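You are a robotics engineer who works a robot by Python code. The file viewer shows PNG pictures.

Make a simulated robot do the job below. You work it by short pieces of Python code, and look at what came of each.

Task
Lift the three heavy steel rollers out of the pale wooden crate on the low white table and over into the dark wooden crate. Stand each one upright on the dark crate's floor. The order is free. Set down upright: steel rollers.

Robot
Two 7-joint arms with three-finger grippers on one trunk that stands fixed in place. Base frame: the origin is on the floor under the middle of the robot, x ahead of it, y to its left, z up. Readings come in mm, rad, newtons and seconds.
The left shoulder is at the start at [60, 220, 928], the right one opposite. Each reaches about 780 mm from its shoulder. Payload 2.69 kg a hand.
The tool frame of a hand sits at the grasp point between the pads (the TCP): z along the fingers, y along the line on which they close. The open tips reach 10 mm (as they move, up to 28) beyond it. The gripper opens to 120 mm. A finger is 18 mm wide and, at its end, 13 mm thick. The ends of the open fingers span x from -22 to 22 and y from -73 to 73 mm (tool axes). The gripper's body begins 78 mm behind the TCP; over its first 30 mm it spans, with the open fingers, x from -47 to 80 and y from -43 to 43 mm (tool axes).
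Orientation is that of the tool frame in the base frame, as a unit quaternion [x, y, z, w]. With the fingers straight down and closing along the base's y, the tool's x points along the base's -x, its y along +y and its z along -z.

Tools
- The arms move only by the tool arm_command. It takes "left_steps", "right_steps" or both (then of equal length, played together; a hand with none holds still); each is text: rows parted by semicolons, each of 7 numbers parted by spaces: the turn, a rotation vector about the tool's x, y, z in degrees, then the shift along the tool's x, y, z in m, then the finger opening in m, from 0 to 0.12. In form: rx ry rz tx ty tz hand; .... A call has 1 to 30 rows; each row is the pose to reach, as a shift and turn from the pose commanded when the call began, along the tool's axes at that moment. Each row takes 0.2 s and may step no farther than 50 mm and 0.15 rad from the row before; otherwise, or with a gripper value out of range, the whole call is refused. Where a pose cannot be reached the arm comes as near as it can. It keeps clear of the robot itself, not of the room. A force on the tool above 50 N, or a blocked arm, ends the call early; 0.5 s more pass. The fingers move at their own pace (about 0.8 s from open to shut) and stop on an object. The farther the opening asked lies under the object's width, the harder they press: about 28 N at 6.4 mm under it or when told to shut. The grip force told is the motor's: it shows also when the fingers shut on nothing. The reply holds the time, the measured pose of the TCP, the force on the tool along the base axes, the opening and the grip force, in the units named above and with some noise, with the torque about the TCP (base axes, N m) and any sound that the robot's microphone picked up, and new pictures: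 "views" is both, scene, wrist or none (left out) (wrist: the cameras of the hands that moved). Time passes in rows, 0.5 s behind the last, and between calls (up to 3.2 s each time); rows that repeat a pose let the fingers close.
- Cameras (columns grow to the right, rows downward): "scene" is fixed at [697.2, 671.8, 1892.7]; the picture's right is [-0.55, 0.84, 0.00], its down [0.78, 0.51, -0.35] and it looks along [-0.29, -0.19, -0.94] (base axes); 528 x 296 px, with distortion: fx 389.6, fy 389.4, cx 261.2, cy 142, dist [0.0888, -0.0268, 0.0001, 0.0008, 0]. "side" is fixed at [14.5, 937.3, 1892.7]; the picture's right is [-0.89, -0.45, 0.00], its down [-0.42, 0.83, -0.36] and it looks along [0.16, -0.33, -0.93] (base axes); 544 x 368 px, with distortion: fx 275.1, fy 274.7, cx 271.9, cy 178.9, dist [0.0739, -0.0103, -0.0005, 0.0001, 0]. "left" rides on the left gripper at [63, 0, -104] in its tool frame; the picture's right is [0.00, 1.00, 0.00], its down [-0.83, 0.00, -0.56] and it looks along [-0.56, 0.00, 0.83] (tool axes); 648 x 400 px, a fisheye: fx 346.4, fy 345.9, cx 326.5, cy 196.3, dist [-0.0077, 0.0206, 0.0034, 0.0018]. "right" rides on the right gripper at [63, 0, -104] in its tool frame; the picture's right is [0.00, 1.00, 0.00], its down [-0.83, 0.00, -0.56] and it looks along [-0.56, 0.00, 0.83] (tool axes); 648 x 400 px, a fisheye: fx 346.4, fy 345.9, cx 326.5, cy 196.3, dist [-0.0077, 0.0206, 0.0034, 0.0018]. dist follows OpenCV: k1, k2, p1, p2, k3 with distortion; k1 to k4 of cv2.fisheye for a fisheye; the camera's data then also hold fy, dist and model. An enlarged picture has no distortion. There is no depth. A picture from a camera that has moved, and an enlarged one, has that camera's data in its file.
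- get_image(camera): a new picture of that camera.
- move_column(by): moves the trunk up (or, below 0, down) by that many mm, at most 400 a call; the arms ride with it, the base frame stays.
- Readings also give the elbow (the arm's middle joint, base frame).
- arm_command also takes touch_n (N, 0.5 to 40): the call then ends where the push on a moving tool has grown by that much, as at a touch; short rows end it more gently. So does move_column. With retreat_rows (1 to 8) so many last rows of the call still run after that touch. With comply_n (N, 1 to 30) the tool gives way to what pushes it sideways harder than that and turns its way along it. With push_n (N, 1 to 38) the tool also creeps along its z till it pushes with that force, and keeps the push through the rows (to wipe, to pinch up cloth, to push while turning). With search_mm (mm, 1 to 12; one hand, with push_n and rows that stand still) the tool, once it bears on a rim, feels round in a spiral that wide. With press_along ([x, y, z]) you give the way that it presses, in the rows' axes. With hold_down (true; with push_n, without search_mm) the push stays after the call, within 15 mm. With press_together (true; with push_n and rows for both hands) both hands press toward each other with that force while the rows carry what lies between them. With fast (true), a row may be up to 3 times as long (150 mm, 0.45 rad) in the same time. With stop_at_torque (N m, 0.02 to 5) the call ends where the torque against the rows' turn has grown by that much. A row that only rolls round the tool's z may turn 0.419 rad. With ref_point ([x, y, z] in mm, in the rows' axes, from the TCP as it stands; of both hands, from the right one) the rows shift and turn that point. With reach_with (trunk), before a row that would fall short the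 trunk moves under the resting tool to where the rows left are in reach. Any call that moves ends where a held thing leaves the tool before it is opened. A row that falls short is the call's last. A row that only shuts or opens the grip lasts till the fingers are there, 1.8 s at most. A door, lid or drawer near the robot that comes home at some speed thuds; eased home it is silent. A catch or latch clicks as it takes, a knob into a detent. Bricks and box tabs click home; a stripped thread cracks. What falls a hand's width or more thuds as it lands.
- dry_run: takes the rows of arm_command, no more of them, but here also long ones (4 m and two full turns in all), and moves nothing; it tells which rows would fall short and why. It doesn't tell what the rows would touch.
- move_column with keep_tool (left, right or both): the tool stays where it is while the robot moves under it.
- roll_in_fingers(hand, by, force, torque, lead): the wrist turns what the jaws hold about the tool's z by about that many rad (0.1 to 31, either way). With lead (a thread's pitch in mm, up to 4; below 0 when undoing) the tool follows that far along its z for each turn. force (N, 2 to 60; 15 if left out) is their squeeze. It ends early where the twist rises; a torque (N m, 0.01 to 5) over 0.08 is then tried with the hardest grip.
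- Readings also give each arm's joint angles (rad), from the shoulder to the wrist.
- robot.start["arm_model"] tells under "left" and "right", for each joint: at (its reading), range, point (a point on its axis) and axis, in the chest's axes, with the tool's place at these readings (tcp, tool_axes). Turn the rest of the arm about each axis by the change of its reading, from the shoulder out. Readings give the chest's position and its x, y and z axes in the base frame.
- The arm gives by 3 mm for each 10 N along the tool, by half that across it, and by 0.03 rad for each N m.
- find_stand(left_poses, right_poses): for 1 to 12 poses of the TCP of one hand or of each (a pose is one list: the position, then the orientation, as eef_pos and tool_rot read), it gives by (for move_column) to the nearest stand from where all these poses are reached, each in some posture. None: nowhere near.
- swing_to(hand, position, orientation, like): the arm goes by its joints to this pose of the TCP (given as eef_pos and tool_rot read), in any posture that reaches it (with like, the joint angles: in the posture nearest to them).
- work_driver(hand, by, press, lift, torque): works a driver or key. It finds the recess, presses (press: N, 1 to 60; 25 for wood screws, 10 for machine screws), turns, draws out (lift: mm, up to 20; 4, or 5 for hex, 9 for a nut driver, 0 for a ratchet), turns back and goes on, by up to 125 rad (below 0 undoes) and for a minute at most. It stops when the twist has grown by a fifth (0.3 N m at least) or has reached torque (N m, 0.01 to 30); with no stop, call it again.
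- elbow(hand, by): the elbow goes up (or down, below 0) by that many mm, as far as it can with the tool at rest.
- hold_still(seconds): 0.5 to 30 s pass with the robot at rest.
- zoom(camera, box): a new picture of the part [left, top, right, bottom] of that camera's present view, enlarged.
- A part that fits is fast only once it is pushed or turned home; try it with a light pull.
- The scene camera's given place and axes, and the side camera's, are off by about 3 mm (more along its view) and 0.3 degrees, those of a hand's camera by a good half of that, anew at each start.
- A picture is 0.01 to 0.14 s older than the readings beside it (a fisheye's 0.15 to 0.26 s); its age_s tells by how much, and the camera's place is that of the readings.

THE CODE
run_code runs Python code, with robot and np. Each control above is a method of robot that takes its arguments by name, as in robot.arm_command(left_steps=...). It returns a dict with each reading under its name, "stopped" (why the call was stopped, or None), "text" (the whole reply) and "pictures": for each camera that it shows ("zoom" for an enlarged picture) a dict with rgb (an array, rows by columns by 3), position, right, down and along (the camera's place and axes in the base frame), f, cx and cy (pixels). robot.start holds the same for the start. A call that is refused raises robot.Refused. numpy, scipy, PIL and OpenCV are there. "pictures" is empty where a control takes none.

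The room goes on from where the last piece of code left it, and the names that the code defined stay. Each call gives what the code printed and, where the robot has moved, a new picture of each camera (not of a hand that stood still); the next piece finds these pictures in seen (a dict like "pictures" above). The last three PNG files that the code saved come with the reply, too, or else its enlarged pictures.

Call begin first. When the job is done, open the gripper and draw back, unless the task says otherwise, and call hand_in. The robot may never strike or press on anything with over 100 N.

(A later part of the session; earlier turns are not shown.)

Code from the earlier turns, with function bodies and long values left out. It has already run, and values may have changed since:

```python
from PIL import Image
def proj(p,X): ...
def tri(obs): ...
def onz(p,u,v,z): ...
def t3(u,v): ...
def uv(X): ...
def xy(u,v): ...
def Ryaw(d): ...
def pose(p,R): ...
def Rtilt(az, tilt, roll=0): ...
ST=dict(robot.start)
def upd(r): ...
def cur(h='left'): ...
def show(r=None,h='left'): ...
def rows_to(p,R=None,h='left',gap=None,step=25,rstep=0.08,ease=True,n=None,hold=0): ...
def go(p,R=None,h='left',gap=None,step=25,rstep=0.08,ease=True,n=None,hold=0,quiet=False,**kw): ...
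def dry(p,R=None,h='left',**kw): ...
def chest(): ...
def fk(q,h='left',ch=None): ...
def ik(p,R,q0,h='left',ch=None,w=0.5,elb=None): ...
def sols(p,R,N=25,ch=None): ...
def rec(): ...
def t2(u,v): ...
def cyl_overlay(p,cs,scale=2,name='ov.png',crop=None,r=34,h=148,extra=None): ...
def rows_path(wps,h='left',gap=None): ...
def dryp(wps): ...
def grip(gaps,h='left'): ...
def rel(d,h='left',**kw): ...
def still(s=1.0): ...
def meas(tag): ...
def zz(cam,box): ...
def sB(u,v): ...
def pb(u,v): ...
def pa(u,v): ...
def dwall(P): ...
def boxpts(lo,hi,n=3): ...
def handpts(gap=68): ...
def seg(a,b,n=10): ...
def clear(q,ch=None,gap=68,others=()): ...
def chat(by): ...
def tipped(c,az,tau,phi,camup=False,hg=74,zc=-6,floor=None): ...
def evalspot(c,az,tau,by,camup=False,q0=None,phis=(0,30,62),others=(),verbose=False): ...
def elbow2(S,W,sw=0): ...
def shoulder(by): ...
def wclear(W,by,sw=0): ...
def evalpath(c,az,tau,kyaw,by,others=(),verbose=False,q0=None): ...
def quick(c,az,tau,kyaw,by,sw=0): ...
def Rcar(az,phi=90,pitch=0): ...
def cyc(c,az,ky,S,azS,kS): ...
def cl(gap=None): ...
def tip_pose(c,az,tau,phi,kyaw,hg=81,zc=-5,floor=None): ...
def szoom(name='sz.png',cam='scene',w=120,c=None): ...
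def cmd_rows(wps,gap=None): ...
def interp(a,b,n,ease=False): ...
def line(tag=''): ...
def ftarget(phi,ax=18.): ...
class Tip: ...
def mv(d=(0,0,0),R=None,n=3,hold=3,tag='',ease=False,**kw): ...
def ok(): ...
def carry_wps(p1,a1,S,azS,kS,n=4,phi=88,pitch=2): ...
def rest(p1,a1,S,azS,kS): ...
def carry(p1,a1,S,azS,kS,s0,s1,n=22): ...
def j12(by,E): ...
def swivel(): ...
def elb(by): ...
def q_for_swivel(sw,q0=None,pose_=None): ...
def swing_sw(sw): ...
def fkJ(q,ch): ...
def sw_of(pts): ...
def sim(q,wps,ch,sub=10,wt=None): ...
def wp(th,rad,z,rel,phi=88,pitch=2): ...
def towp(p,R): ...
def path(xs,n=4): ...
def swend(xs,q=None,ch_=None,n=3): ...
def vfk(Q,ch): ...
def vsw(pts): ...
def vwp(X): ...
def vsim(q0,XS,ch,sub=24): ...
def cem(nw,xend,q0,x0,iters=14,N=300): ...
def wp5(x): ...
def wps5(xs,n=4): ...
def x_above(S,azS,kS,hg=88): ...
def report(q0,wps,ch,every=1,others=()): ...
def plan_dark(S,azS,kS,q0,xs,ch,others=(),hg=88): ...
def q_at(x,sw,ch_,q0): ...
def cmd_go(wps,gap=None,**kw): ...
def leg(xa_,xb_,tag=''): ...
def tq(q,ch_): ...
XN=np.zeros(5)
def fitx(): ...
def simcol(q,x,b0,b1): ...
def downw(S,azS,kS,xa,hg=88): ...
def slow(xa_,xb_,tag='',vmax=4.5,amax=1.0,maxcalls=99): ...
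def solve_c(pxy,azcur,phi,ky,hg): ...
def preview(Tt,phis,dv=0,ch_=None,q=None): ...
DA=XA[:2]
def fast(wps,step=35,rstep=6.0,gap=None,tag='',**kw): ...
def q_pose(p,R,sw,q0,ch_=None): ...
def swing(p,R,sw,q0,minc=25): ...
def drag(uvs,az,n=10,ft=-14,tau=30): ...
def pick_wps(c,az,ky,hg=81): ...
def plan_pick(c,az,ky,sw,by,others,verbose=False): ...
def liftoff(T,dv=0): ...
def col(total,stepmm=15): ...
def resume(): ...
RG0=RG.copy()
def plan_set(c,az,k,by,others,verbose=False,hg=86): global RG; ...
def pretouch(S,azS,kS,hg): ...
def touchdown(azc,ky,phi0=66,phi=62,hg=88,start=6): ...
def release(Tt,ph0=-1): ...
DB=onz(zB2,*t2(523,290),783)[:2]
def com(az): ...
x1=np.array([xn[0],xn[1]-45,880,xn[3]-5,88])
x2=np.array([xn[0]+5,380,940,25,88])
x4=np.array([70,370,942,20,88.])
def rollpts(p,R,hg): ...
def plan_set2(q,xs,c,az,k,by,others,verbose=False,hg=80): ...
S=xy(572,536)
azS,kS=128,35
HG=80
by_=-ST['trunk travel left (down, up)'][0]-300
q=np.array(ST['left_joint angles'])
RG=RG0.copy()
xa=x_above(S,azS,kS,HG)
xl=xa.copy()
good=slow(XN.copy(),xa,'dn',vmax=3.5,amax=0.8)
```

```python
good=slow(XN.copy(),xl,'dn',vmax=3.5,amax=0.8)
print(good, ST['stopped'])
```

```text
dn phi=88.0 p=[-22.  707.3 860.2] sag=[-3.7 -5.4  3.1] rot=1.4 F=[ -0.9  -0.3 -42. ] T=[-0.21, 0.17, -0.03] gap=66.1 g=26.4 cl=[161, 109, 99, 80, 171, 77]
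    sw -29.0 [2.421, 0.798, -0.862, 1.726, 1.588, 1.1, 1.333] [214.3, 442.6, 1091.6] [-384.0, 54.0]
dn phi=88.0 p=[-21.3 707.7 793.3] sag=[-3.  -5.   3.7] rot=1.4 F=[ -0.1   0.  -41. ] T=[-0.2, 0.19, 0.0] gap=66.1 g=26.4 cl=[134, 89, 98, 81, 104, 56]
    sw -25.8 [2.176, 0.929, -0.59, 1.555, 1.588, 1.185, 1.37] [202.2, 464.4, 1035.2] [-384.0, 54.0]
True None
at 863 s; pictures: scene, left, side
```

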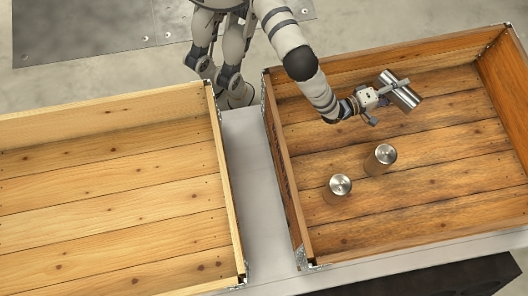

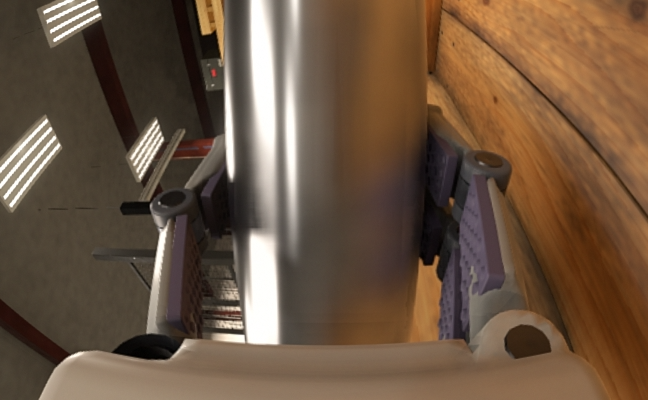

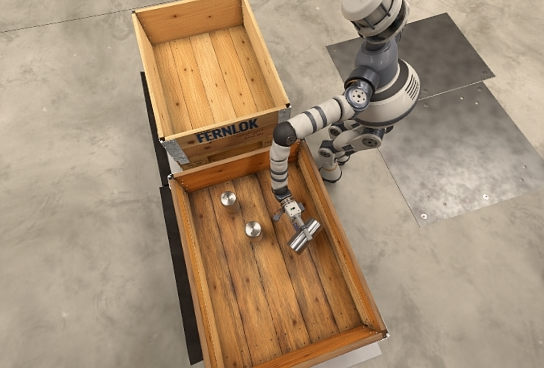

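```python
azc=pretouch(S,azS,kS,HG)
print(ST['stopped'])
if ok(): T=touchdown(azc,kS,hg=HG)
print(ST['stopped'])
```

```text
m1 phi=77.1 p=[-20.  705.7 758.6] sag=[-1.  -4.1  3. ] rot=1.2 F=[  0.   -0.2 -40.3] T=[-0.21, 0.18, 0.0] gap=66.1 g=26.7 cl=[128, 87, 97, 74, 65, 54]
m2 phi=66.3 p=[-21.3 703.8 723.9] sag=[-1.5 -3.1  2.3] rot=1.3 F=[  0.2   0.5 -41.3] T=[-0.17, 0.18, -0.01] gap=66.1 g=26.5 cl=[119, 88, 98, 69, 28, 54]
None
near phi=62.2 p=[-20.1 708.6 706. ] sag=[-0.4 -3.   1.1] rot=1.4 F=[ -1.   -0.9 -41.2] T=[-0.19, 0.19, 0.04] gap=66.1 g=26.4 cl=[111, 86, 101, 71, 11, 52]
dn phi=62.2 p=[-20.9 707.6 706.9] sag=[-1.2 -4.   3.5] rot=1.4 F=[  0.1  -0.2 -40.7] T=[-0.17, 0.2, 0.02] gap=66.1 g=26.9 cl=[110, 86, 100, 70, 10, 53]
dn phi=62.2 p=[-20.2 707.4 706.4] sag=[-0.5 -4.2  4.5] rot=1.4 F=[ -0.8   0.5 -41.1] T=[-0.21, 0.24, 0.0] gap=66.1 g=26.4 cl=[109, 86, 100, 70, 9, 52]
dn phi=62.2 p=[-20.5 707.4 701.9] sag=[-0.8 -4.2  1.5] rot=1.4 F=[  0.    0.1 -41.4] T=[-0.18, 0.18, -0.01] gap=66.1 g=26.6 cl=[108, 85, 100, 70, 6, 53]
dn phi=62.2 p=[-20.  708.3 702.6] sag=[-0.3 -3.3  3.7] rot=1.4 F=[  0.2  -0.7 -41.3] T=[-0.19, 0.19, 0.03] gap=66.1 g=26.5 cl=[107, 84, 99, 70, 6, 53]
dn phi=62.2 p=[-21.4 706.6 700.2] sag=[-1.7 -5.   2.8] rot=1.4 F=[  0.4   0.2 -41.3] T=[-0.19, 0.17, 0.01] gap=66.1 g=26.4 cl=[106, 84, 100, 71, 4, 52]
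dn phi=62.2 p=[-21.6 707.6 699.7] sag=[-1.9 -4.   3.8] rot=1.4 F=[ -0.3  -0.8 -41.6] T=[-0.15, 0.15, -0.01] gap=66.1 g=26.2 cl=[105, 84, 100, 70, 3, 52]
dn phi=62.2 p=[-20.  706.7 697.4] sag=[-0.3 -4.9  3. ] rot=1.2 F=[  0.   -0.9 -40.2] T=[-0.11, 0.14, 0.0] gap=66.1 g=26.2 cl=[104, 83, 100, 71, 2, 52]
dn phi=62.6 p=[-20.4 706.9 697.3] sag=[-0.7 -4.7  4.4] rot=1.5 F=[  1.2   0.2 -35.4] T=[0.13, 0.02, -0.01] gap=66.1 g=26.2 cl=[104, 82, 99, 70, 2, 53]
contact z - nominal -3.868266557495531
None
at 887 s; pictures: scene, left, side
```

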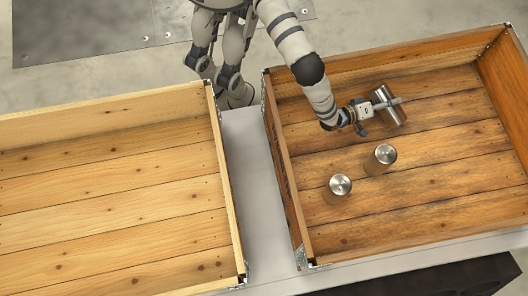

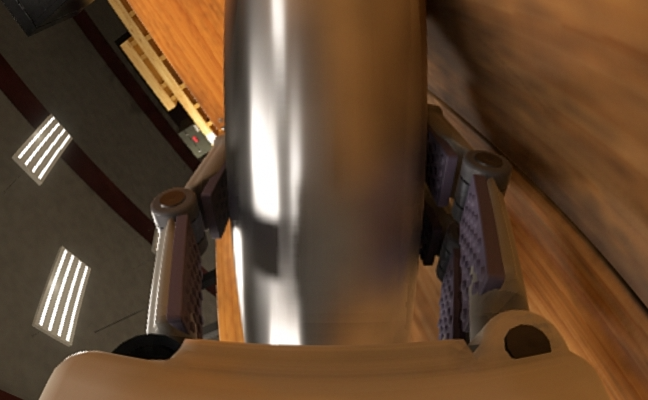

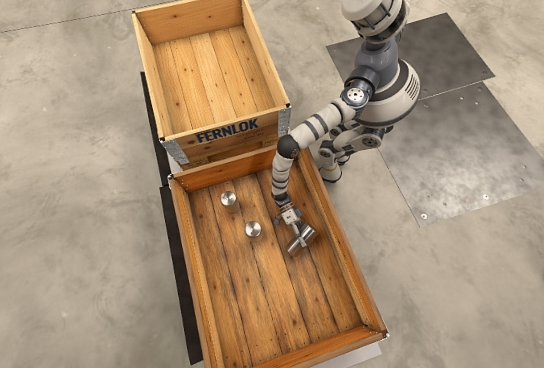

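```python
for ph in [59,56,52,48,44,40,35,30]:
    r=T.step(ph,ft=ftarget(ph,17))
    if r is False or ST['stopped']: print('break',ST['stopped']); break
print(swivel(), ST['left_joint angles'])
```

```text
[59 off=[ 0.1  0.  -8.7]] phi=59.7 p=[-20.2 710.6 700.1] sag=[-0.7 -4.8  4.9] rot=1.5 F=[ -0.8  -0.2 -34.6] T=[-0.02, 0.14, 0.03] gap=66.1 g=26.5 cl=[108, 84, 100, 71, 4, 52]
[56 off=[ 0.   0.  -9.3]] phi=56.8 p=[-19.4 713.5 703.4] sag=[-0.1 -5.8  6.3] rot=1.5 F=[ -0.3  -1.7 -32.8] T=[0.07, 0.08, 0.05] gap=66.1 g=26.1 cl=[112, 85, 102, 72, 8, 51]
[52 off=[  0.   -0.1 -10.1]] phi=52.9 p=[-18.8 720.4 706.2] sag=[ 0.  -4.1  6.8] rot=1.6 F=[ -0.2  -1.8 -30.5] T=[0.15, -0.04, -0.02] gap=66.1 g=26.9 cl=[116, 87, 103, 73, 11, 51]
[48 off=[ -0.   -0.2 -10.8]] phi=49.2 p=[-19.1 726.  708.8] sag=[-1.  -4.   7.5] rot=1.6 F=[  0.2  -1.5 -26.6] T=[0.26, -0.1, -0.02] gap=66.1 g=26.9 cl=[119, 89, 106, 76, 15, 50]
[44 off=[  0.   -0.4 -11.3]] phi=45.2 p=[-17.3 730.2 711.4] sag=[-0.4 -5.3  8.2] rot=1.5 F=[  0.4  -2.3 -24. ] T=[0.25, -0.14, -0.05] gap=66.1 g=26.3 cl=[123, 91, 108, 79, 18, 50]
[40 off=[  0.   -0.5 -11.5]] phi=41.8 p=[-17.5 736.7 713.3] sag=[-2.1 -4.4  8.3] rot=1.9 F=[  0.2  -2.4 -14.9] T=[0.46, -0.14, -0.03] gap=65.7 g=26.5 cl=[126, 92, 111, 82, 23, 50]
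[35 off=[  0.   -0.7 -10.7]] phi=36.7 p=[-14.7 742.8 716. ] sag=[-1.7 -5.2  8.2] rot=1.8 F=[ -0.5  -0.6 -15.3] T=[0.4, -0.07, 0.01] gap=65.7 g=27.1 cl=[129, 95, 115, 88, 27, 49]
[30 off=[  0.   -0.7 -10. ]] phi=31.4 p=[-11.8 750.9 717.7] sag=[-1.9 -4.1  7.9] rot=1.6 F=[  0.4  -0.2 -13.8] T=[0.23, -0.08, 0.03] gap=65.7 g=26.6 cl=[130, 97, 119, 95, 31, 50]
-21.3 [2.154, 1.063, -0.52, 1.41, 1.438, 0.895, 0.353]
at 897 s; pictures: scene, left, side
```

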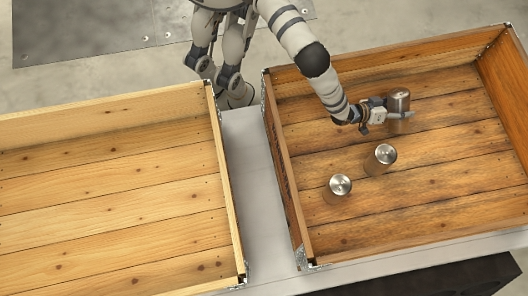

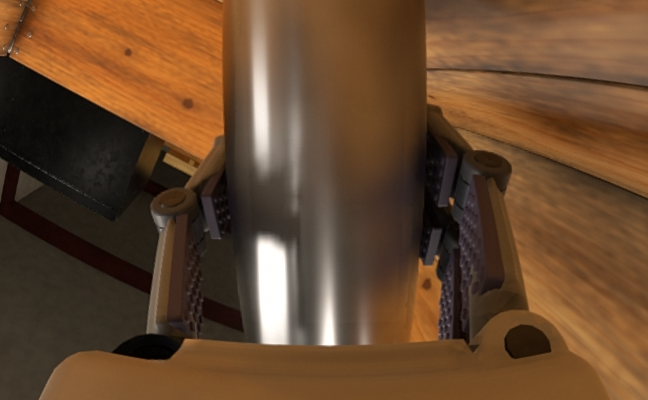

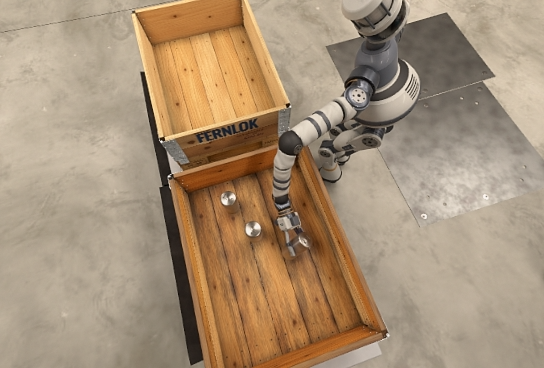

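```python
for ph in [25,20,15,10,6,3,0]:
    r=T.step(ph,ft=ftarget(ph,17))
    if r is False or ST['stopped']: print('break',ST['stopped']); break
print(swivel(), ST['left_joint angles'])
```

```text
[25 off=[ 0.  -0.7 -9.3]] phi=26.3 p=[ -7.5 756.2 719.1] sag=[-1.4 -5.5  7.8] rot=1.5 F=[  0.   -1.4 -14.9] T=[0.1, 0.06, 0.04] gap=65.7 g=26.4 cl=[131, 100, 123, 102, 33, 51]
[20 off=[ 0.  -0.8 -8.8]] phi=21.3 p=[ -2.6 763.7 717.9] sag=[-1.  -4.2  6. ] rot=1.4 F=[ -0.2   0.9 -18.8] T=[0.12, 0.07, 0.01] gap=65.7 g=25.9 cl=[131, 101, 125, 108, 32, 51]
[15 off=[ 0.  -0.8 -9. ]] phi=15.9 p=[  3.8 769.5 720.1] sag=[ 0.2 -4.2  8.9] rot=1.1 F=[  0.8   0.4 -15.4] T=[-0.06, 0.27, 0.03] gap=65.7 g=26.0 cl=[131, 103, 128, 117, 32, 47]
[10 off=[ 0.1 -0.7 -8.7]] phi=10.5 p=[  8.3 774.6 717.4] sag=[-1.2 -4.2  7. ] rot=0.7 F=[  3.3   1.2 -13.4] T=[-0.17, 0.12, -0.01] gap=65.7 g=26.3 cl=[130, 104, 130, 125, 32, 46]
[6 off=[ 0.3 -0.7 -8.1]] phi=6.5 p=[ 13.9 778.3 716.9] sag=[-0.8 -4.2  7.3] rot=0.8 F=[  2.1   2.9 -15.3] T=[-0.19, 0.32, 0.04] gap=66.1 g=26.7 cl=[129, 105, 132, 132, 32, 43]
[3 off=[ 0.5 -0.5 -7.9]] phi=3.4 p=[ 17.2 780.  714.6] sag=[-1.6 -5.   6. ] rot=0.5 F=[  1.7   1.4 -16.5] T=[-0.28, 0.34, 0.01] gap=66.1 g=25.8 cl=[128, 105, 133, 137, 32, 44]
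[0 off=[ 0.6 -0.4 -7.8]] phi=0.3 p=[ 21.4 781.4 713.9] sag=[-1.6 -5.7  6.7] rot=0.7 F=[  2.6  -0.4 -18.1] T=[-0.41, 0.39, 0.04] gap=66.1 g=26.1 cl=[128, 107, 135, 140, 32, 42]
-25.5 [2.117, 1.026, -0.552, 1.356, 1.353, 0.749, -0.211]
at 906 s; pictures: scene, left, side
```

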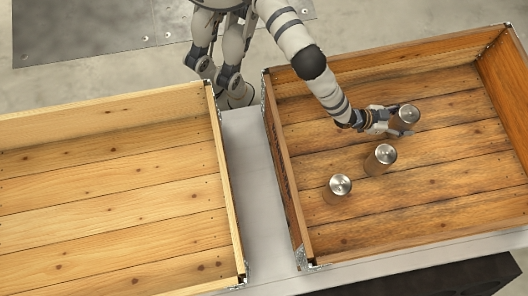

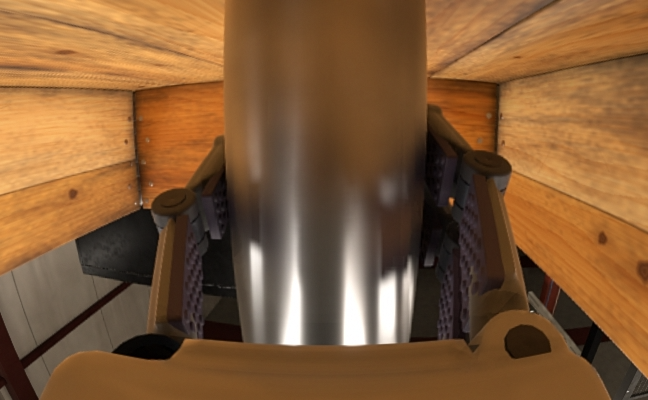

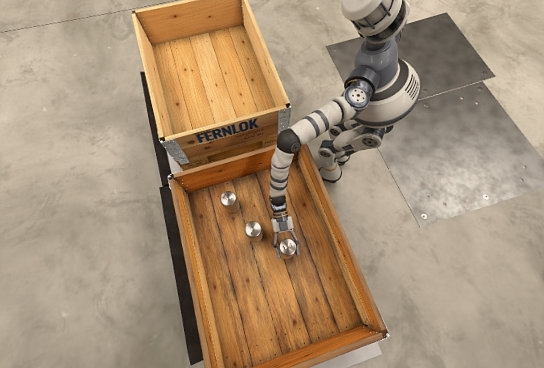

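```python
r=release(T)
print(r, ST['stopped'])
```

```text
[-1 off=[  0.8  -0.4 -10.1]] phi=-0.2 p=[ 21.8 781.6 714. ] sag=[-2.7 -6.   9.6] rot=1.2 F=[-2.   0.3 -7.9] T=[-0.14, 0.21, 0.27] gap=66.1 g=26.3 cl=[127, 105, 134, 139, 32, 42]
[-1 off=[  0.6  -0.4 -10.8]] phi=-0.2 p=[ 21.9 781.6 714. ] sag=[-2.5 -6.  10.3] rot=1.0 F=[-2.9 -0.5 -3.9] T=[-0.38, 0.32, 0.35] gap=66.1 g=26.1 cl=[128, 105, 133, 139, 32, 43]
[-1 off=[  0.4  -0.4 -10.9]] phi=-0.2 p=[ 21.9 781.5 714. ] sag=[-2.3 -6.1 10.5] rot=1.0 F=[-3.2 -0.4 -4.1] T=[-0.13, 0.15, -0.03] gap=66.1 g=26.2 cl=[128, 105, 133, 139, 32, 43]
open1 phi=-0.1 p=[ 22.3 781.7 714.2] sag=[-1.9 -5.9 10.7] rot=1.1 F=[ 0.3  0.5 -0.2] T=[-0.01, 0.03, -0.02] gap=71.6 g=0.0 cl=[127, 105, 134, 140, 31, 42]
open2 phi=-0.1 p=[ 22.3 783.1 713.8] sag=[-1.9 -4.5 10.3] rot=1.1 F=[-0.3 -0.2 -0.5] T=[0.03, -0.04, -0.01] gap=111.8 g=0.0 cl=[127, 105, 134, 120, 31, 42]
up phi=-0.1 p=[ 23.1 783.  748.1] sag=[-1.1 -4.6  4.6] rot=1.1 F=[-0.3  0.6  0. ] T=[0.03, 0.02, 0.04] gap=111.8 g=0.1 cl=[143, 117, 134, 121, 65, 42]
up phi=-0.0 p=[ 22.  784.  834.7] sag=[-2.2 -3.6  6.2] rot=1.1 F=[ 0.6 -0.8 -0.1] T=[0.02, 0.0, 0.0] gap=111.8 g=0.1 cl=[170, 145, 148, 121, 151, 59]
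True None
at 921 s; pictures: scene, left, side
```

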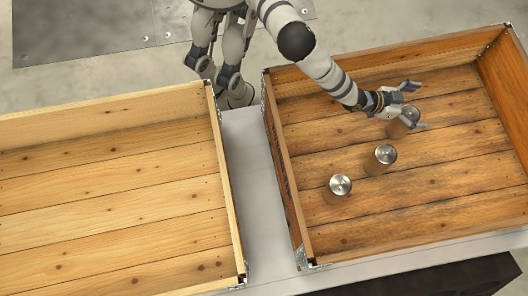

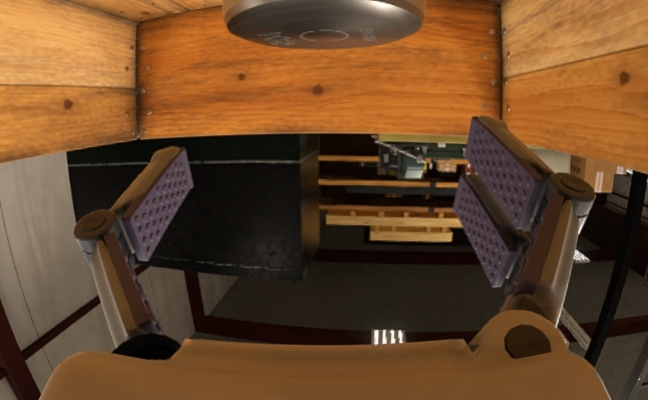

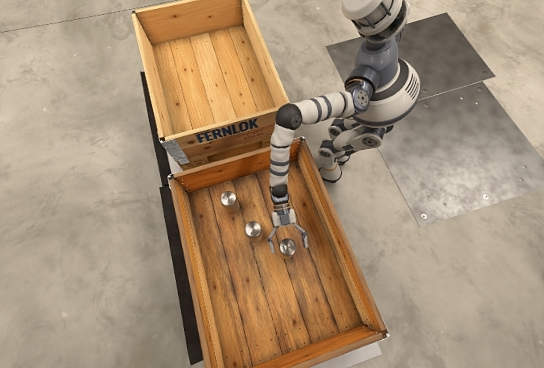

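```python
mv([0,0,100],n=10,ease=True,tag='up')
if not ST['stopped']: mv([0,0,80],n=10,ease=True,tag='up')
print(ST['stopped'], swivel(), ST['left_joint angles'])
print(robot.start['pictures'].keys())
```

```text
up phi=-0.0 p=[ 20.1 782.4 933.5] sag=[-4.1 -5.2  5. ] rot=1.1 F=[-0.3  0.5 -0.6] T=[-0.01, 0.0, 0.03] gap=111.8 g=0.1 cl=[188, 199, 190, 141, 250, 122]
up phi=-0.1 p=[  20.2  781.5 1012.5] sag=[-4.  -6.1  4. ] rot=1.1 F=[-0.1 -0.4 -0.1] T=[0.03, -0.03, 0.02] gap=111.8 g=0.0 cl=[191, 260, 245, 191, 329, 193]
None -38.1 [2.784, 0.48, -1.452, 1.665, 1.979, 0.353, -1.063]
dict_keys(['scene', 'right', 'left', 'side'])
at 926 s; pictures: scene, left, side
```

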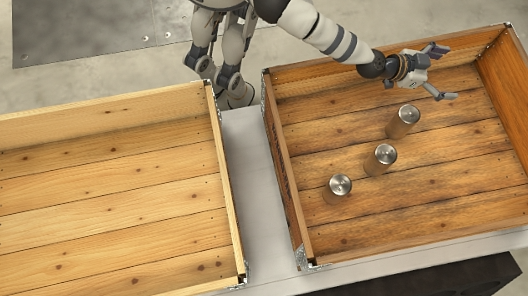

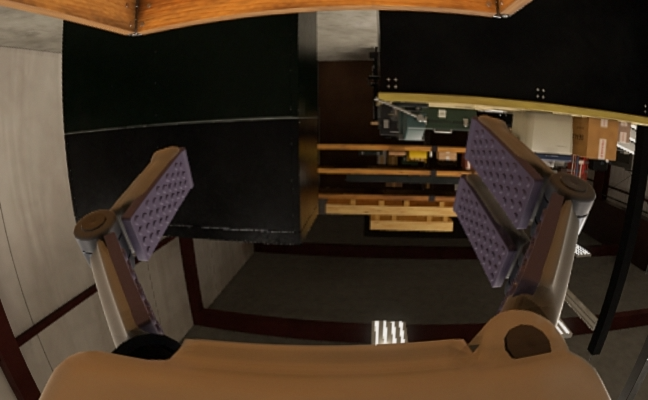

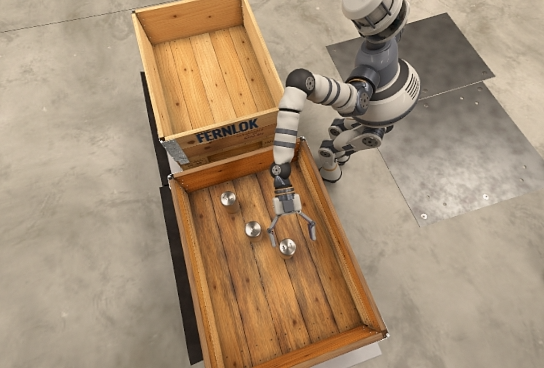

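```python
r=robot.hold_still(seconds=3); print(r['text'])
z1=robot.zoom(camera='scene',box=[290,95,450,215])['pictures']['zoom']
z2=robot.zoom(camera='side',box=[205,180,315,270])['pictures']['zoom']
sc=robot.get_image(camera='scene')['pictures']['scene']; sd=robot.get_image(camera='side')['pictures']['side']
tops=[]
for (a,b) in [((340.5,184.5),(228,198.5)),((386,153.5),(253,229)),((409.5,113.5),(288,246.5))]:
    X,e=tri([(sc,*a),(sd,*b)]); print(X.round(1),e,uv(X[:2]) if True else ''); tops.append(X)
cyl_overlay(z1,[np.r_[t[:2],782] for t in tops],scale=2,name='f1.png')
cyl_overlay(z2,[np.r_[t[:2],782] for t in tops],scale=2,name='f2.png')
s0=robot.start['pictures']['side']['rgb']; c0=robot.start['pictures']['scene']['rgb']
A=np.hstack([s0,sd['rgb']]); B=np.hstack([c0,sc['rgb']]); B=np.pad(B,((0,0),(0,A.shape[1]-B.shape[1]),(0,0)))
Image.fromarray(np.vstack([A,B])).save('f3.png')
```

```text
t: 929.3
left_eef_pos: [20.1, 781.5, 1012.5]
left_tool_rot: [0.737, -0.362, -0.513, -0.251]
left_contact_force: [-1.0, -0.3, -0.3]
left_mean force: [0.09, 0.03, 0.13]
left_wrist_torque: [0.0, -0.03, 0.01]
left_finger_gap: 111.8
left_finger_force: 0.1
left_joint angles: [2.784, 0.48, -1.452, 1.667, 1.979, 0.353, -1.061]
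left_elbow: [200.1, 382.1, 1202.9]
right_eef_pos: [378.8, -329.7, 1057.8]
right_tool_rot: [0.077, 0.903, -0.039, 0.42]
right_contact_force: [0.4, 0.0, -0.7]
right_mean force: [0.0, 0.03, 0.01]
right_wrist_torque: [0.03, 0.02, 0.01]
right_finger_gap: 120.1
right_finger_force: 0.1
right_joint angles: [2.927, 1.41, 1.358, 2.368, 1.452, 1.613, -2.075]
right_elbow: [82.1, -503.0, 1080.1]
trunk travel left (down, up): [-384.0, 53.0]
chest position: [19.6, 0.3, 1025.3]
chest axes: [[0.9372, 0.0, -0.3488], [0.0, 1.0, 0.0], [0.3488, 0.0, 0.9372]]
stops so far: 6, the hardest at 55 N
[335.7 711.1 780. ] [0.2, 0.2] [740.2 265.4]
[179.9 777.3 783.2] [0.8, 0.8] [676.9 422.4]
[ 24.5 776.6 784.2] [0.2, 0.2] [566.5 531.8]
at 929 s; pictures: scene, side, f1.png, f2.png, f3.png
```

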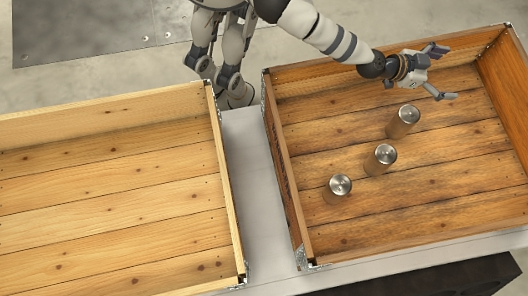

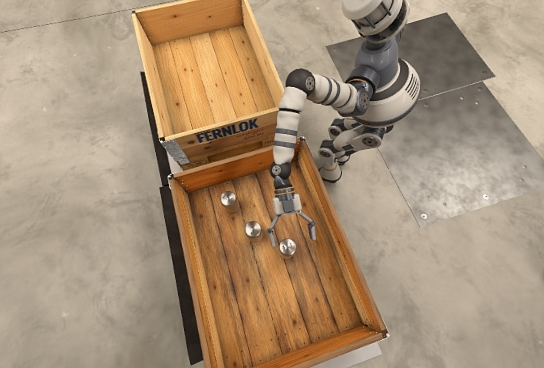

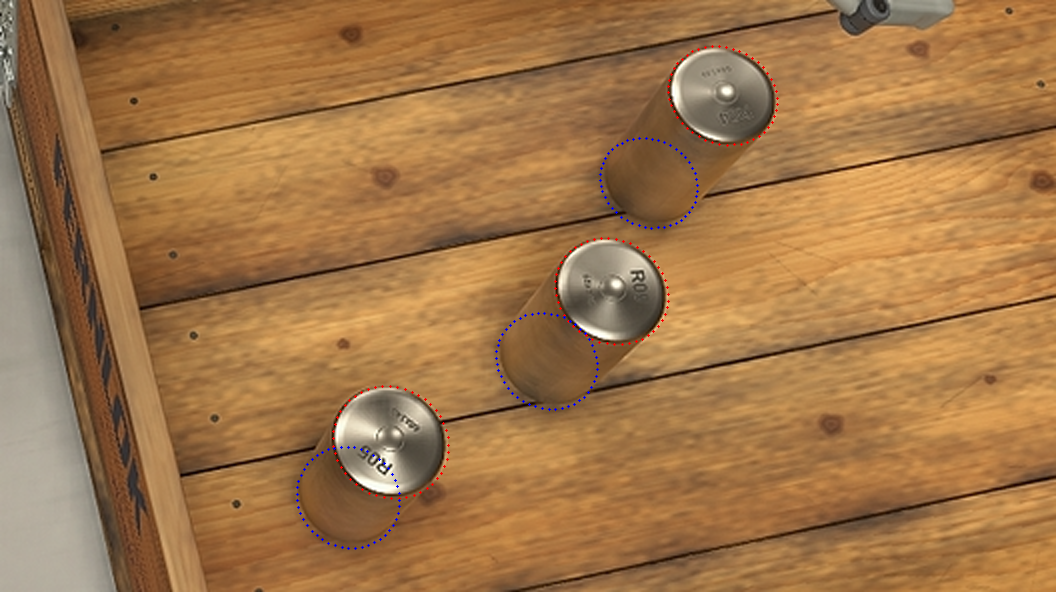

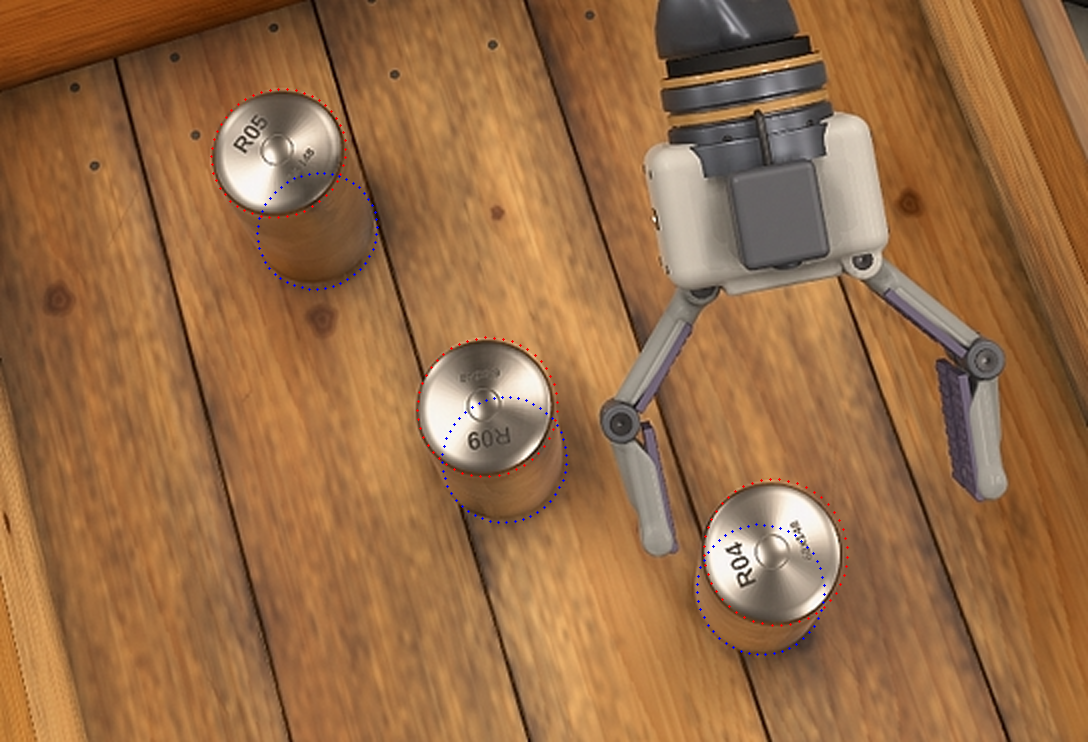

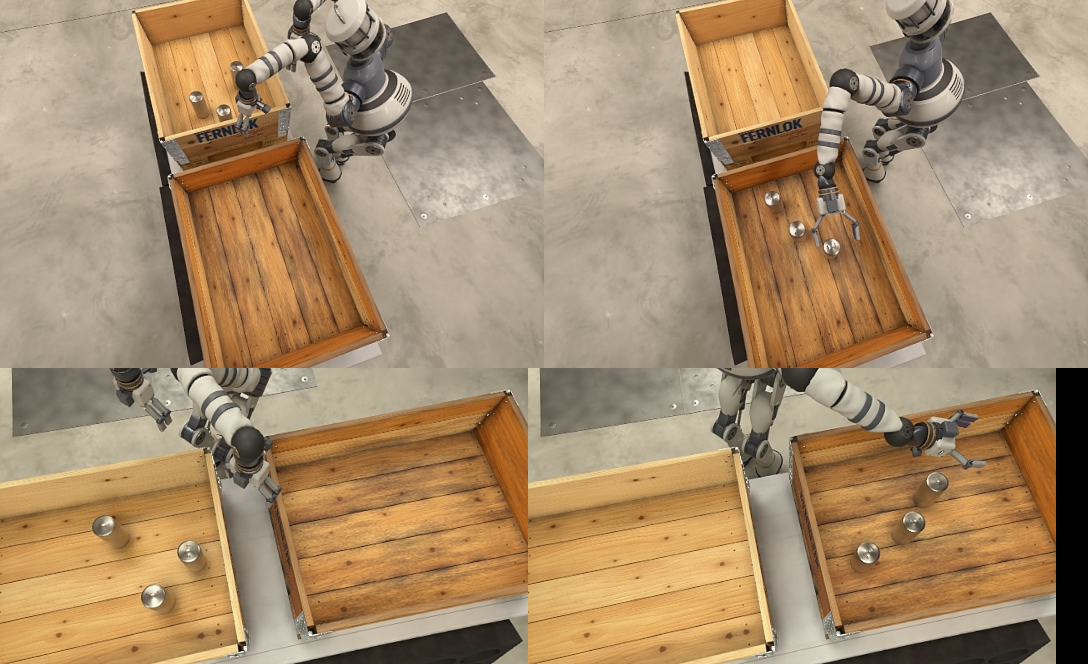

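Request:
hand_in()

```text
Handed in.
```

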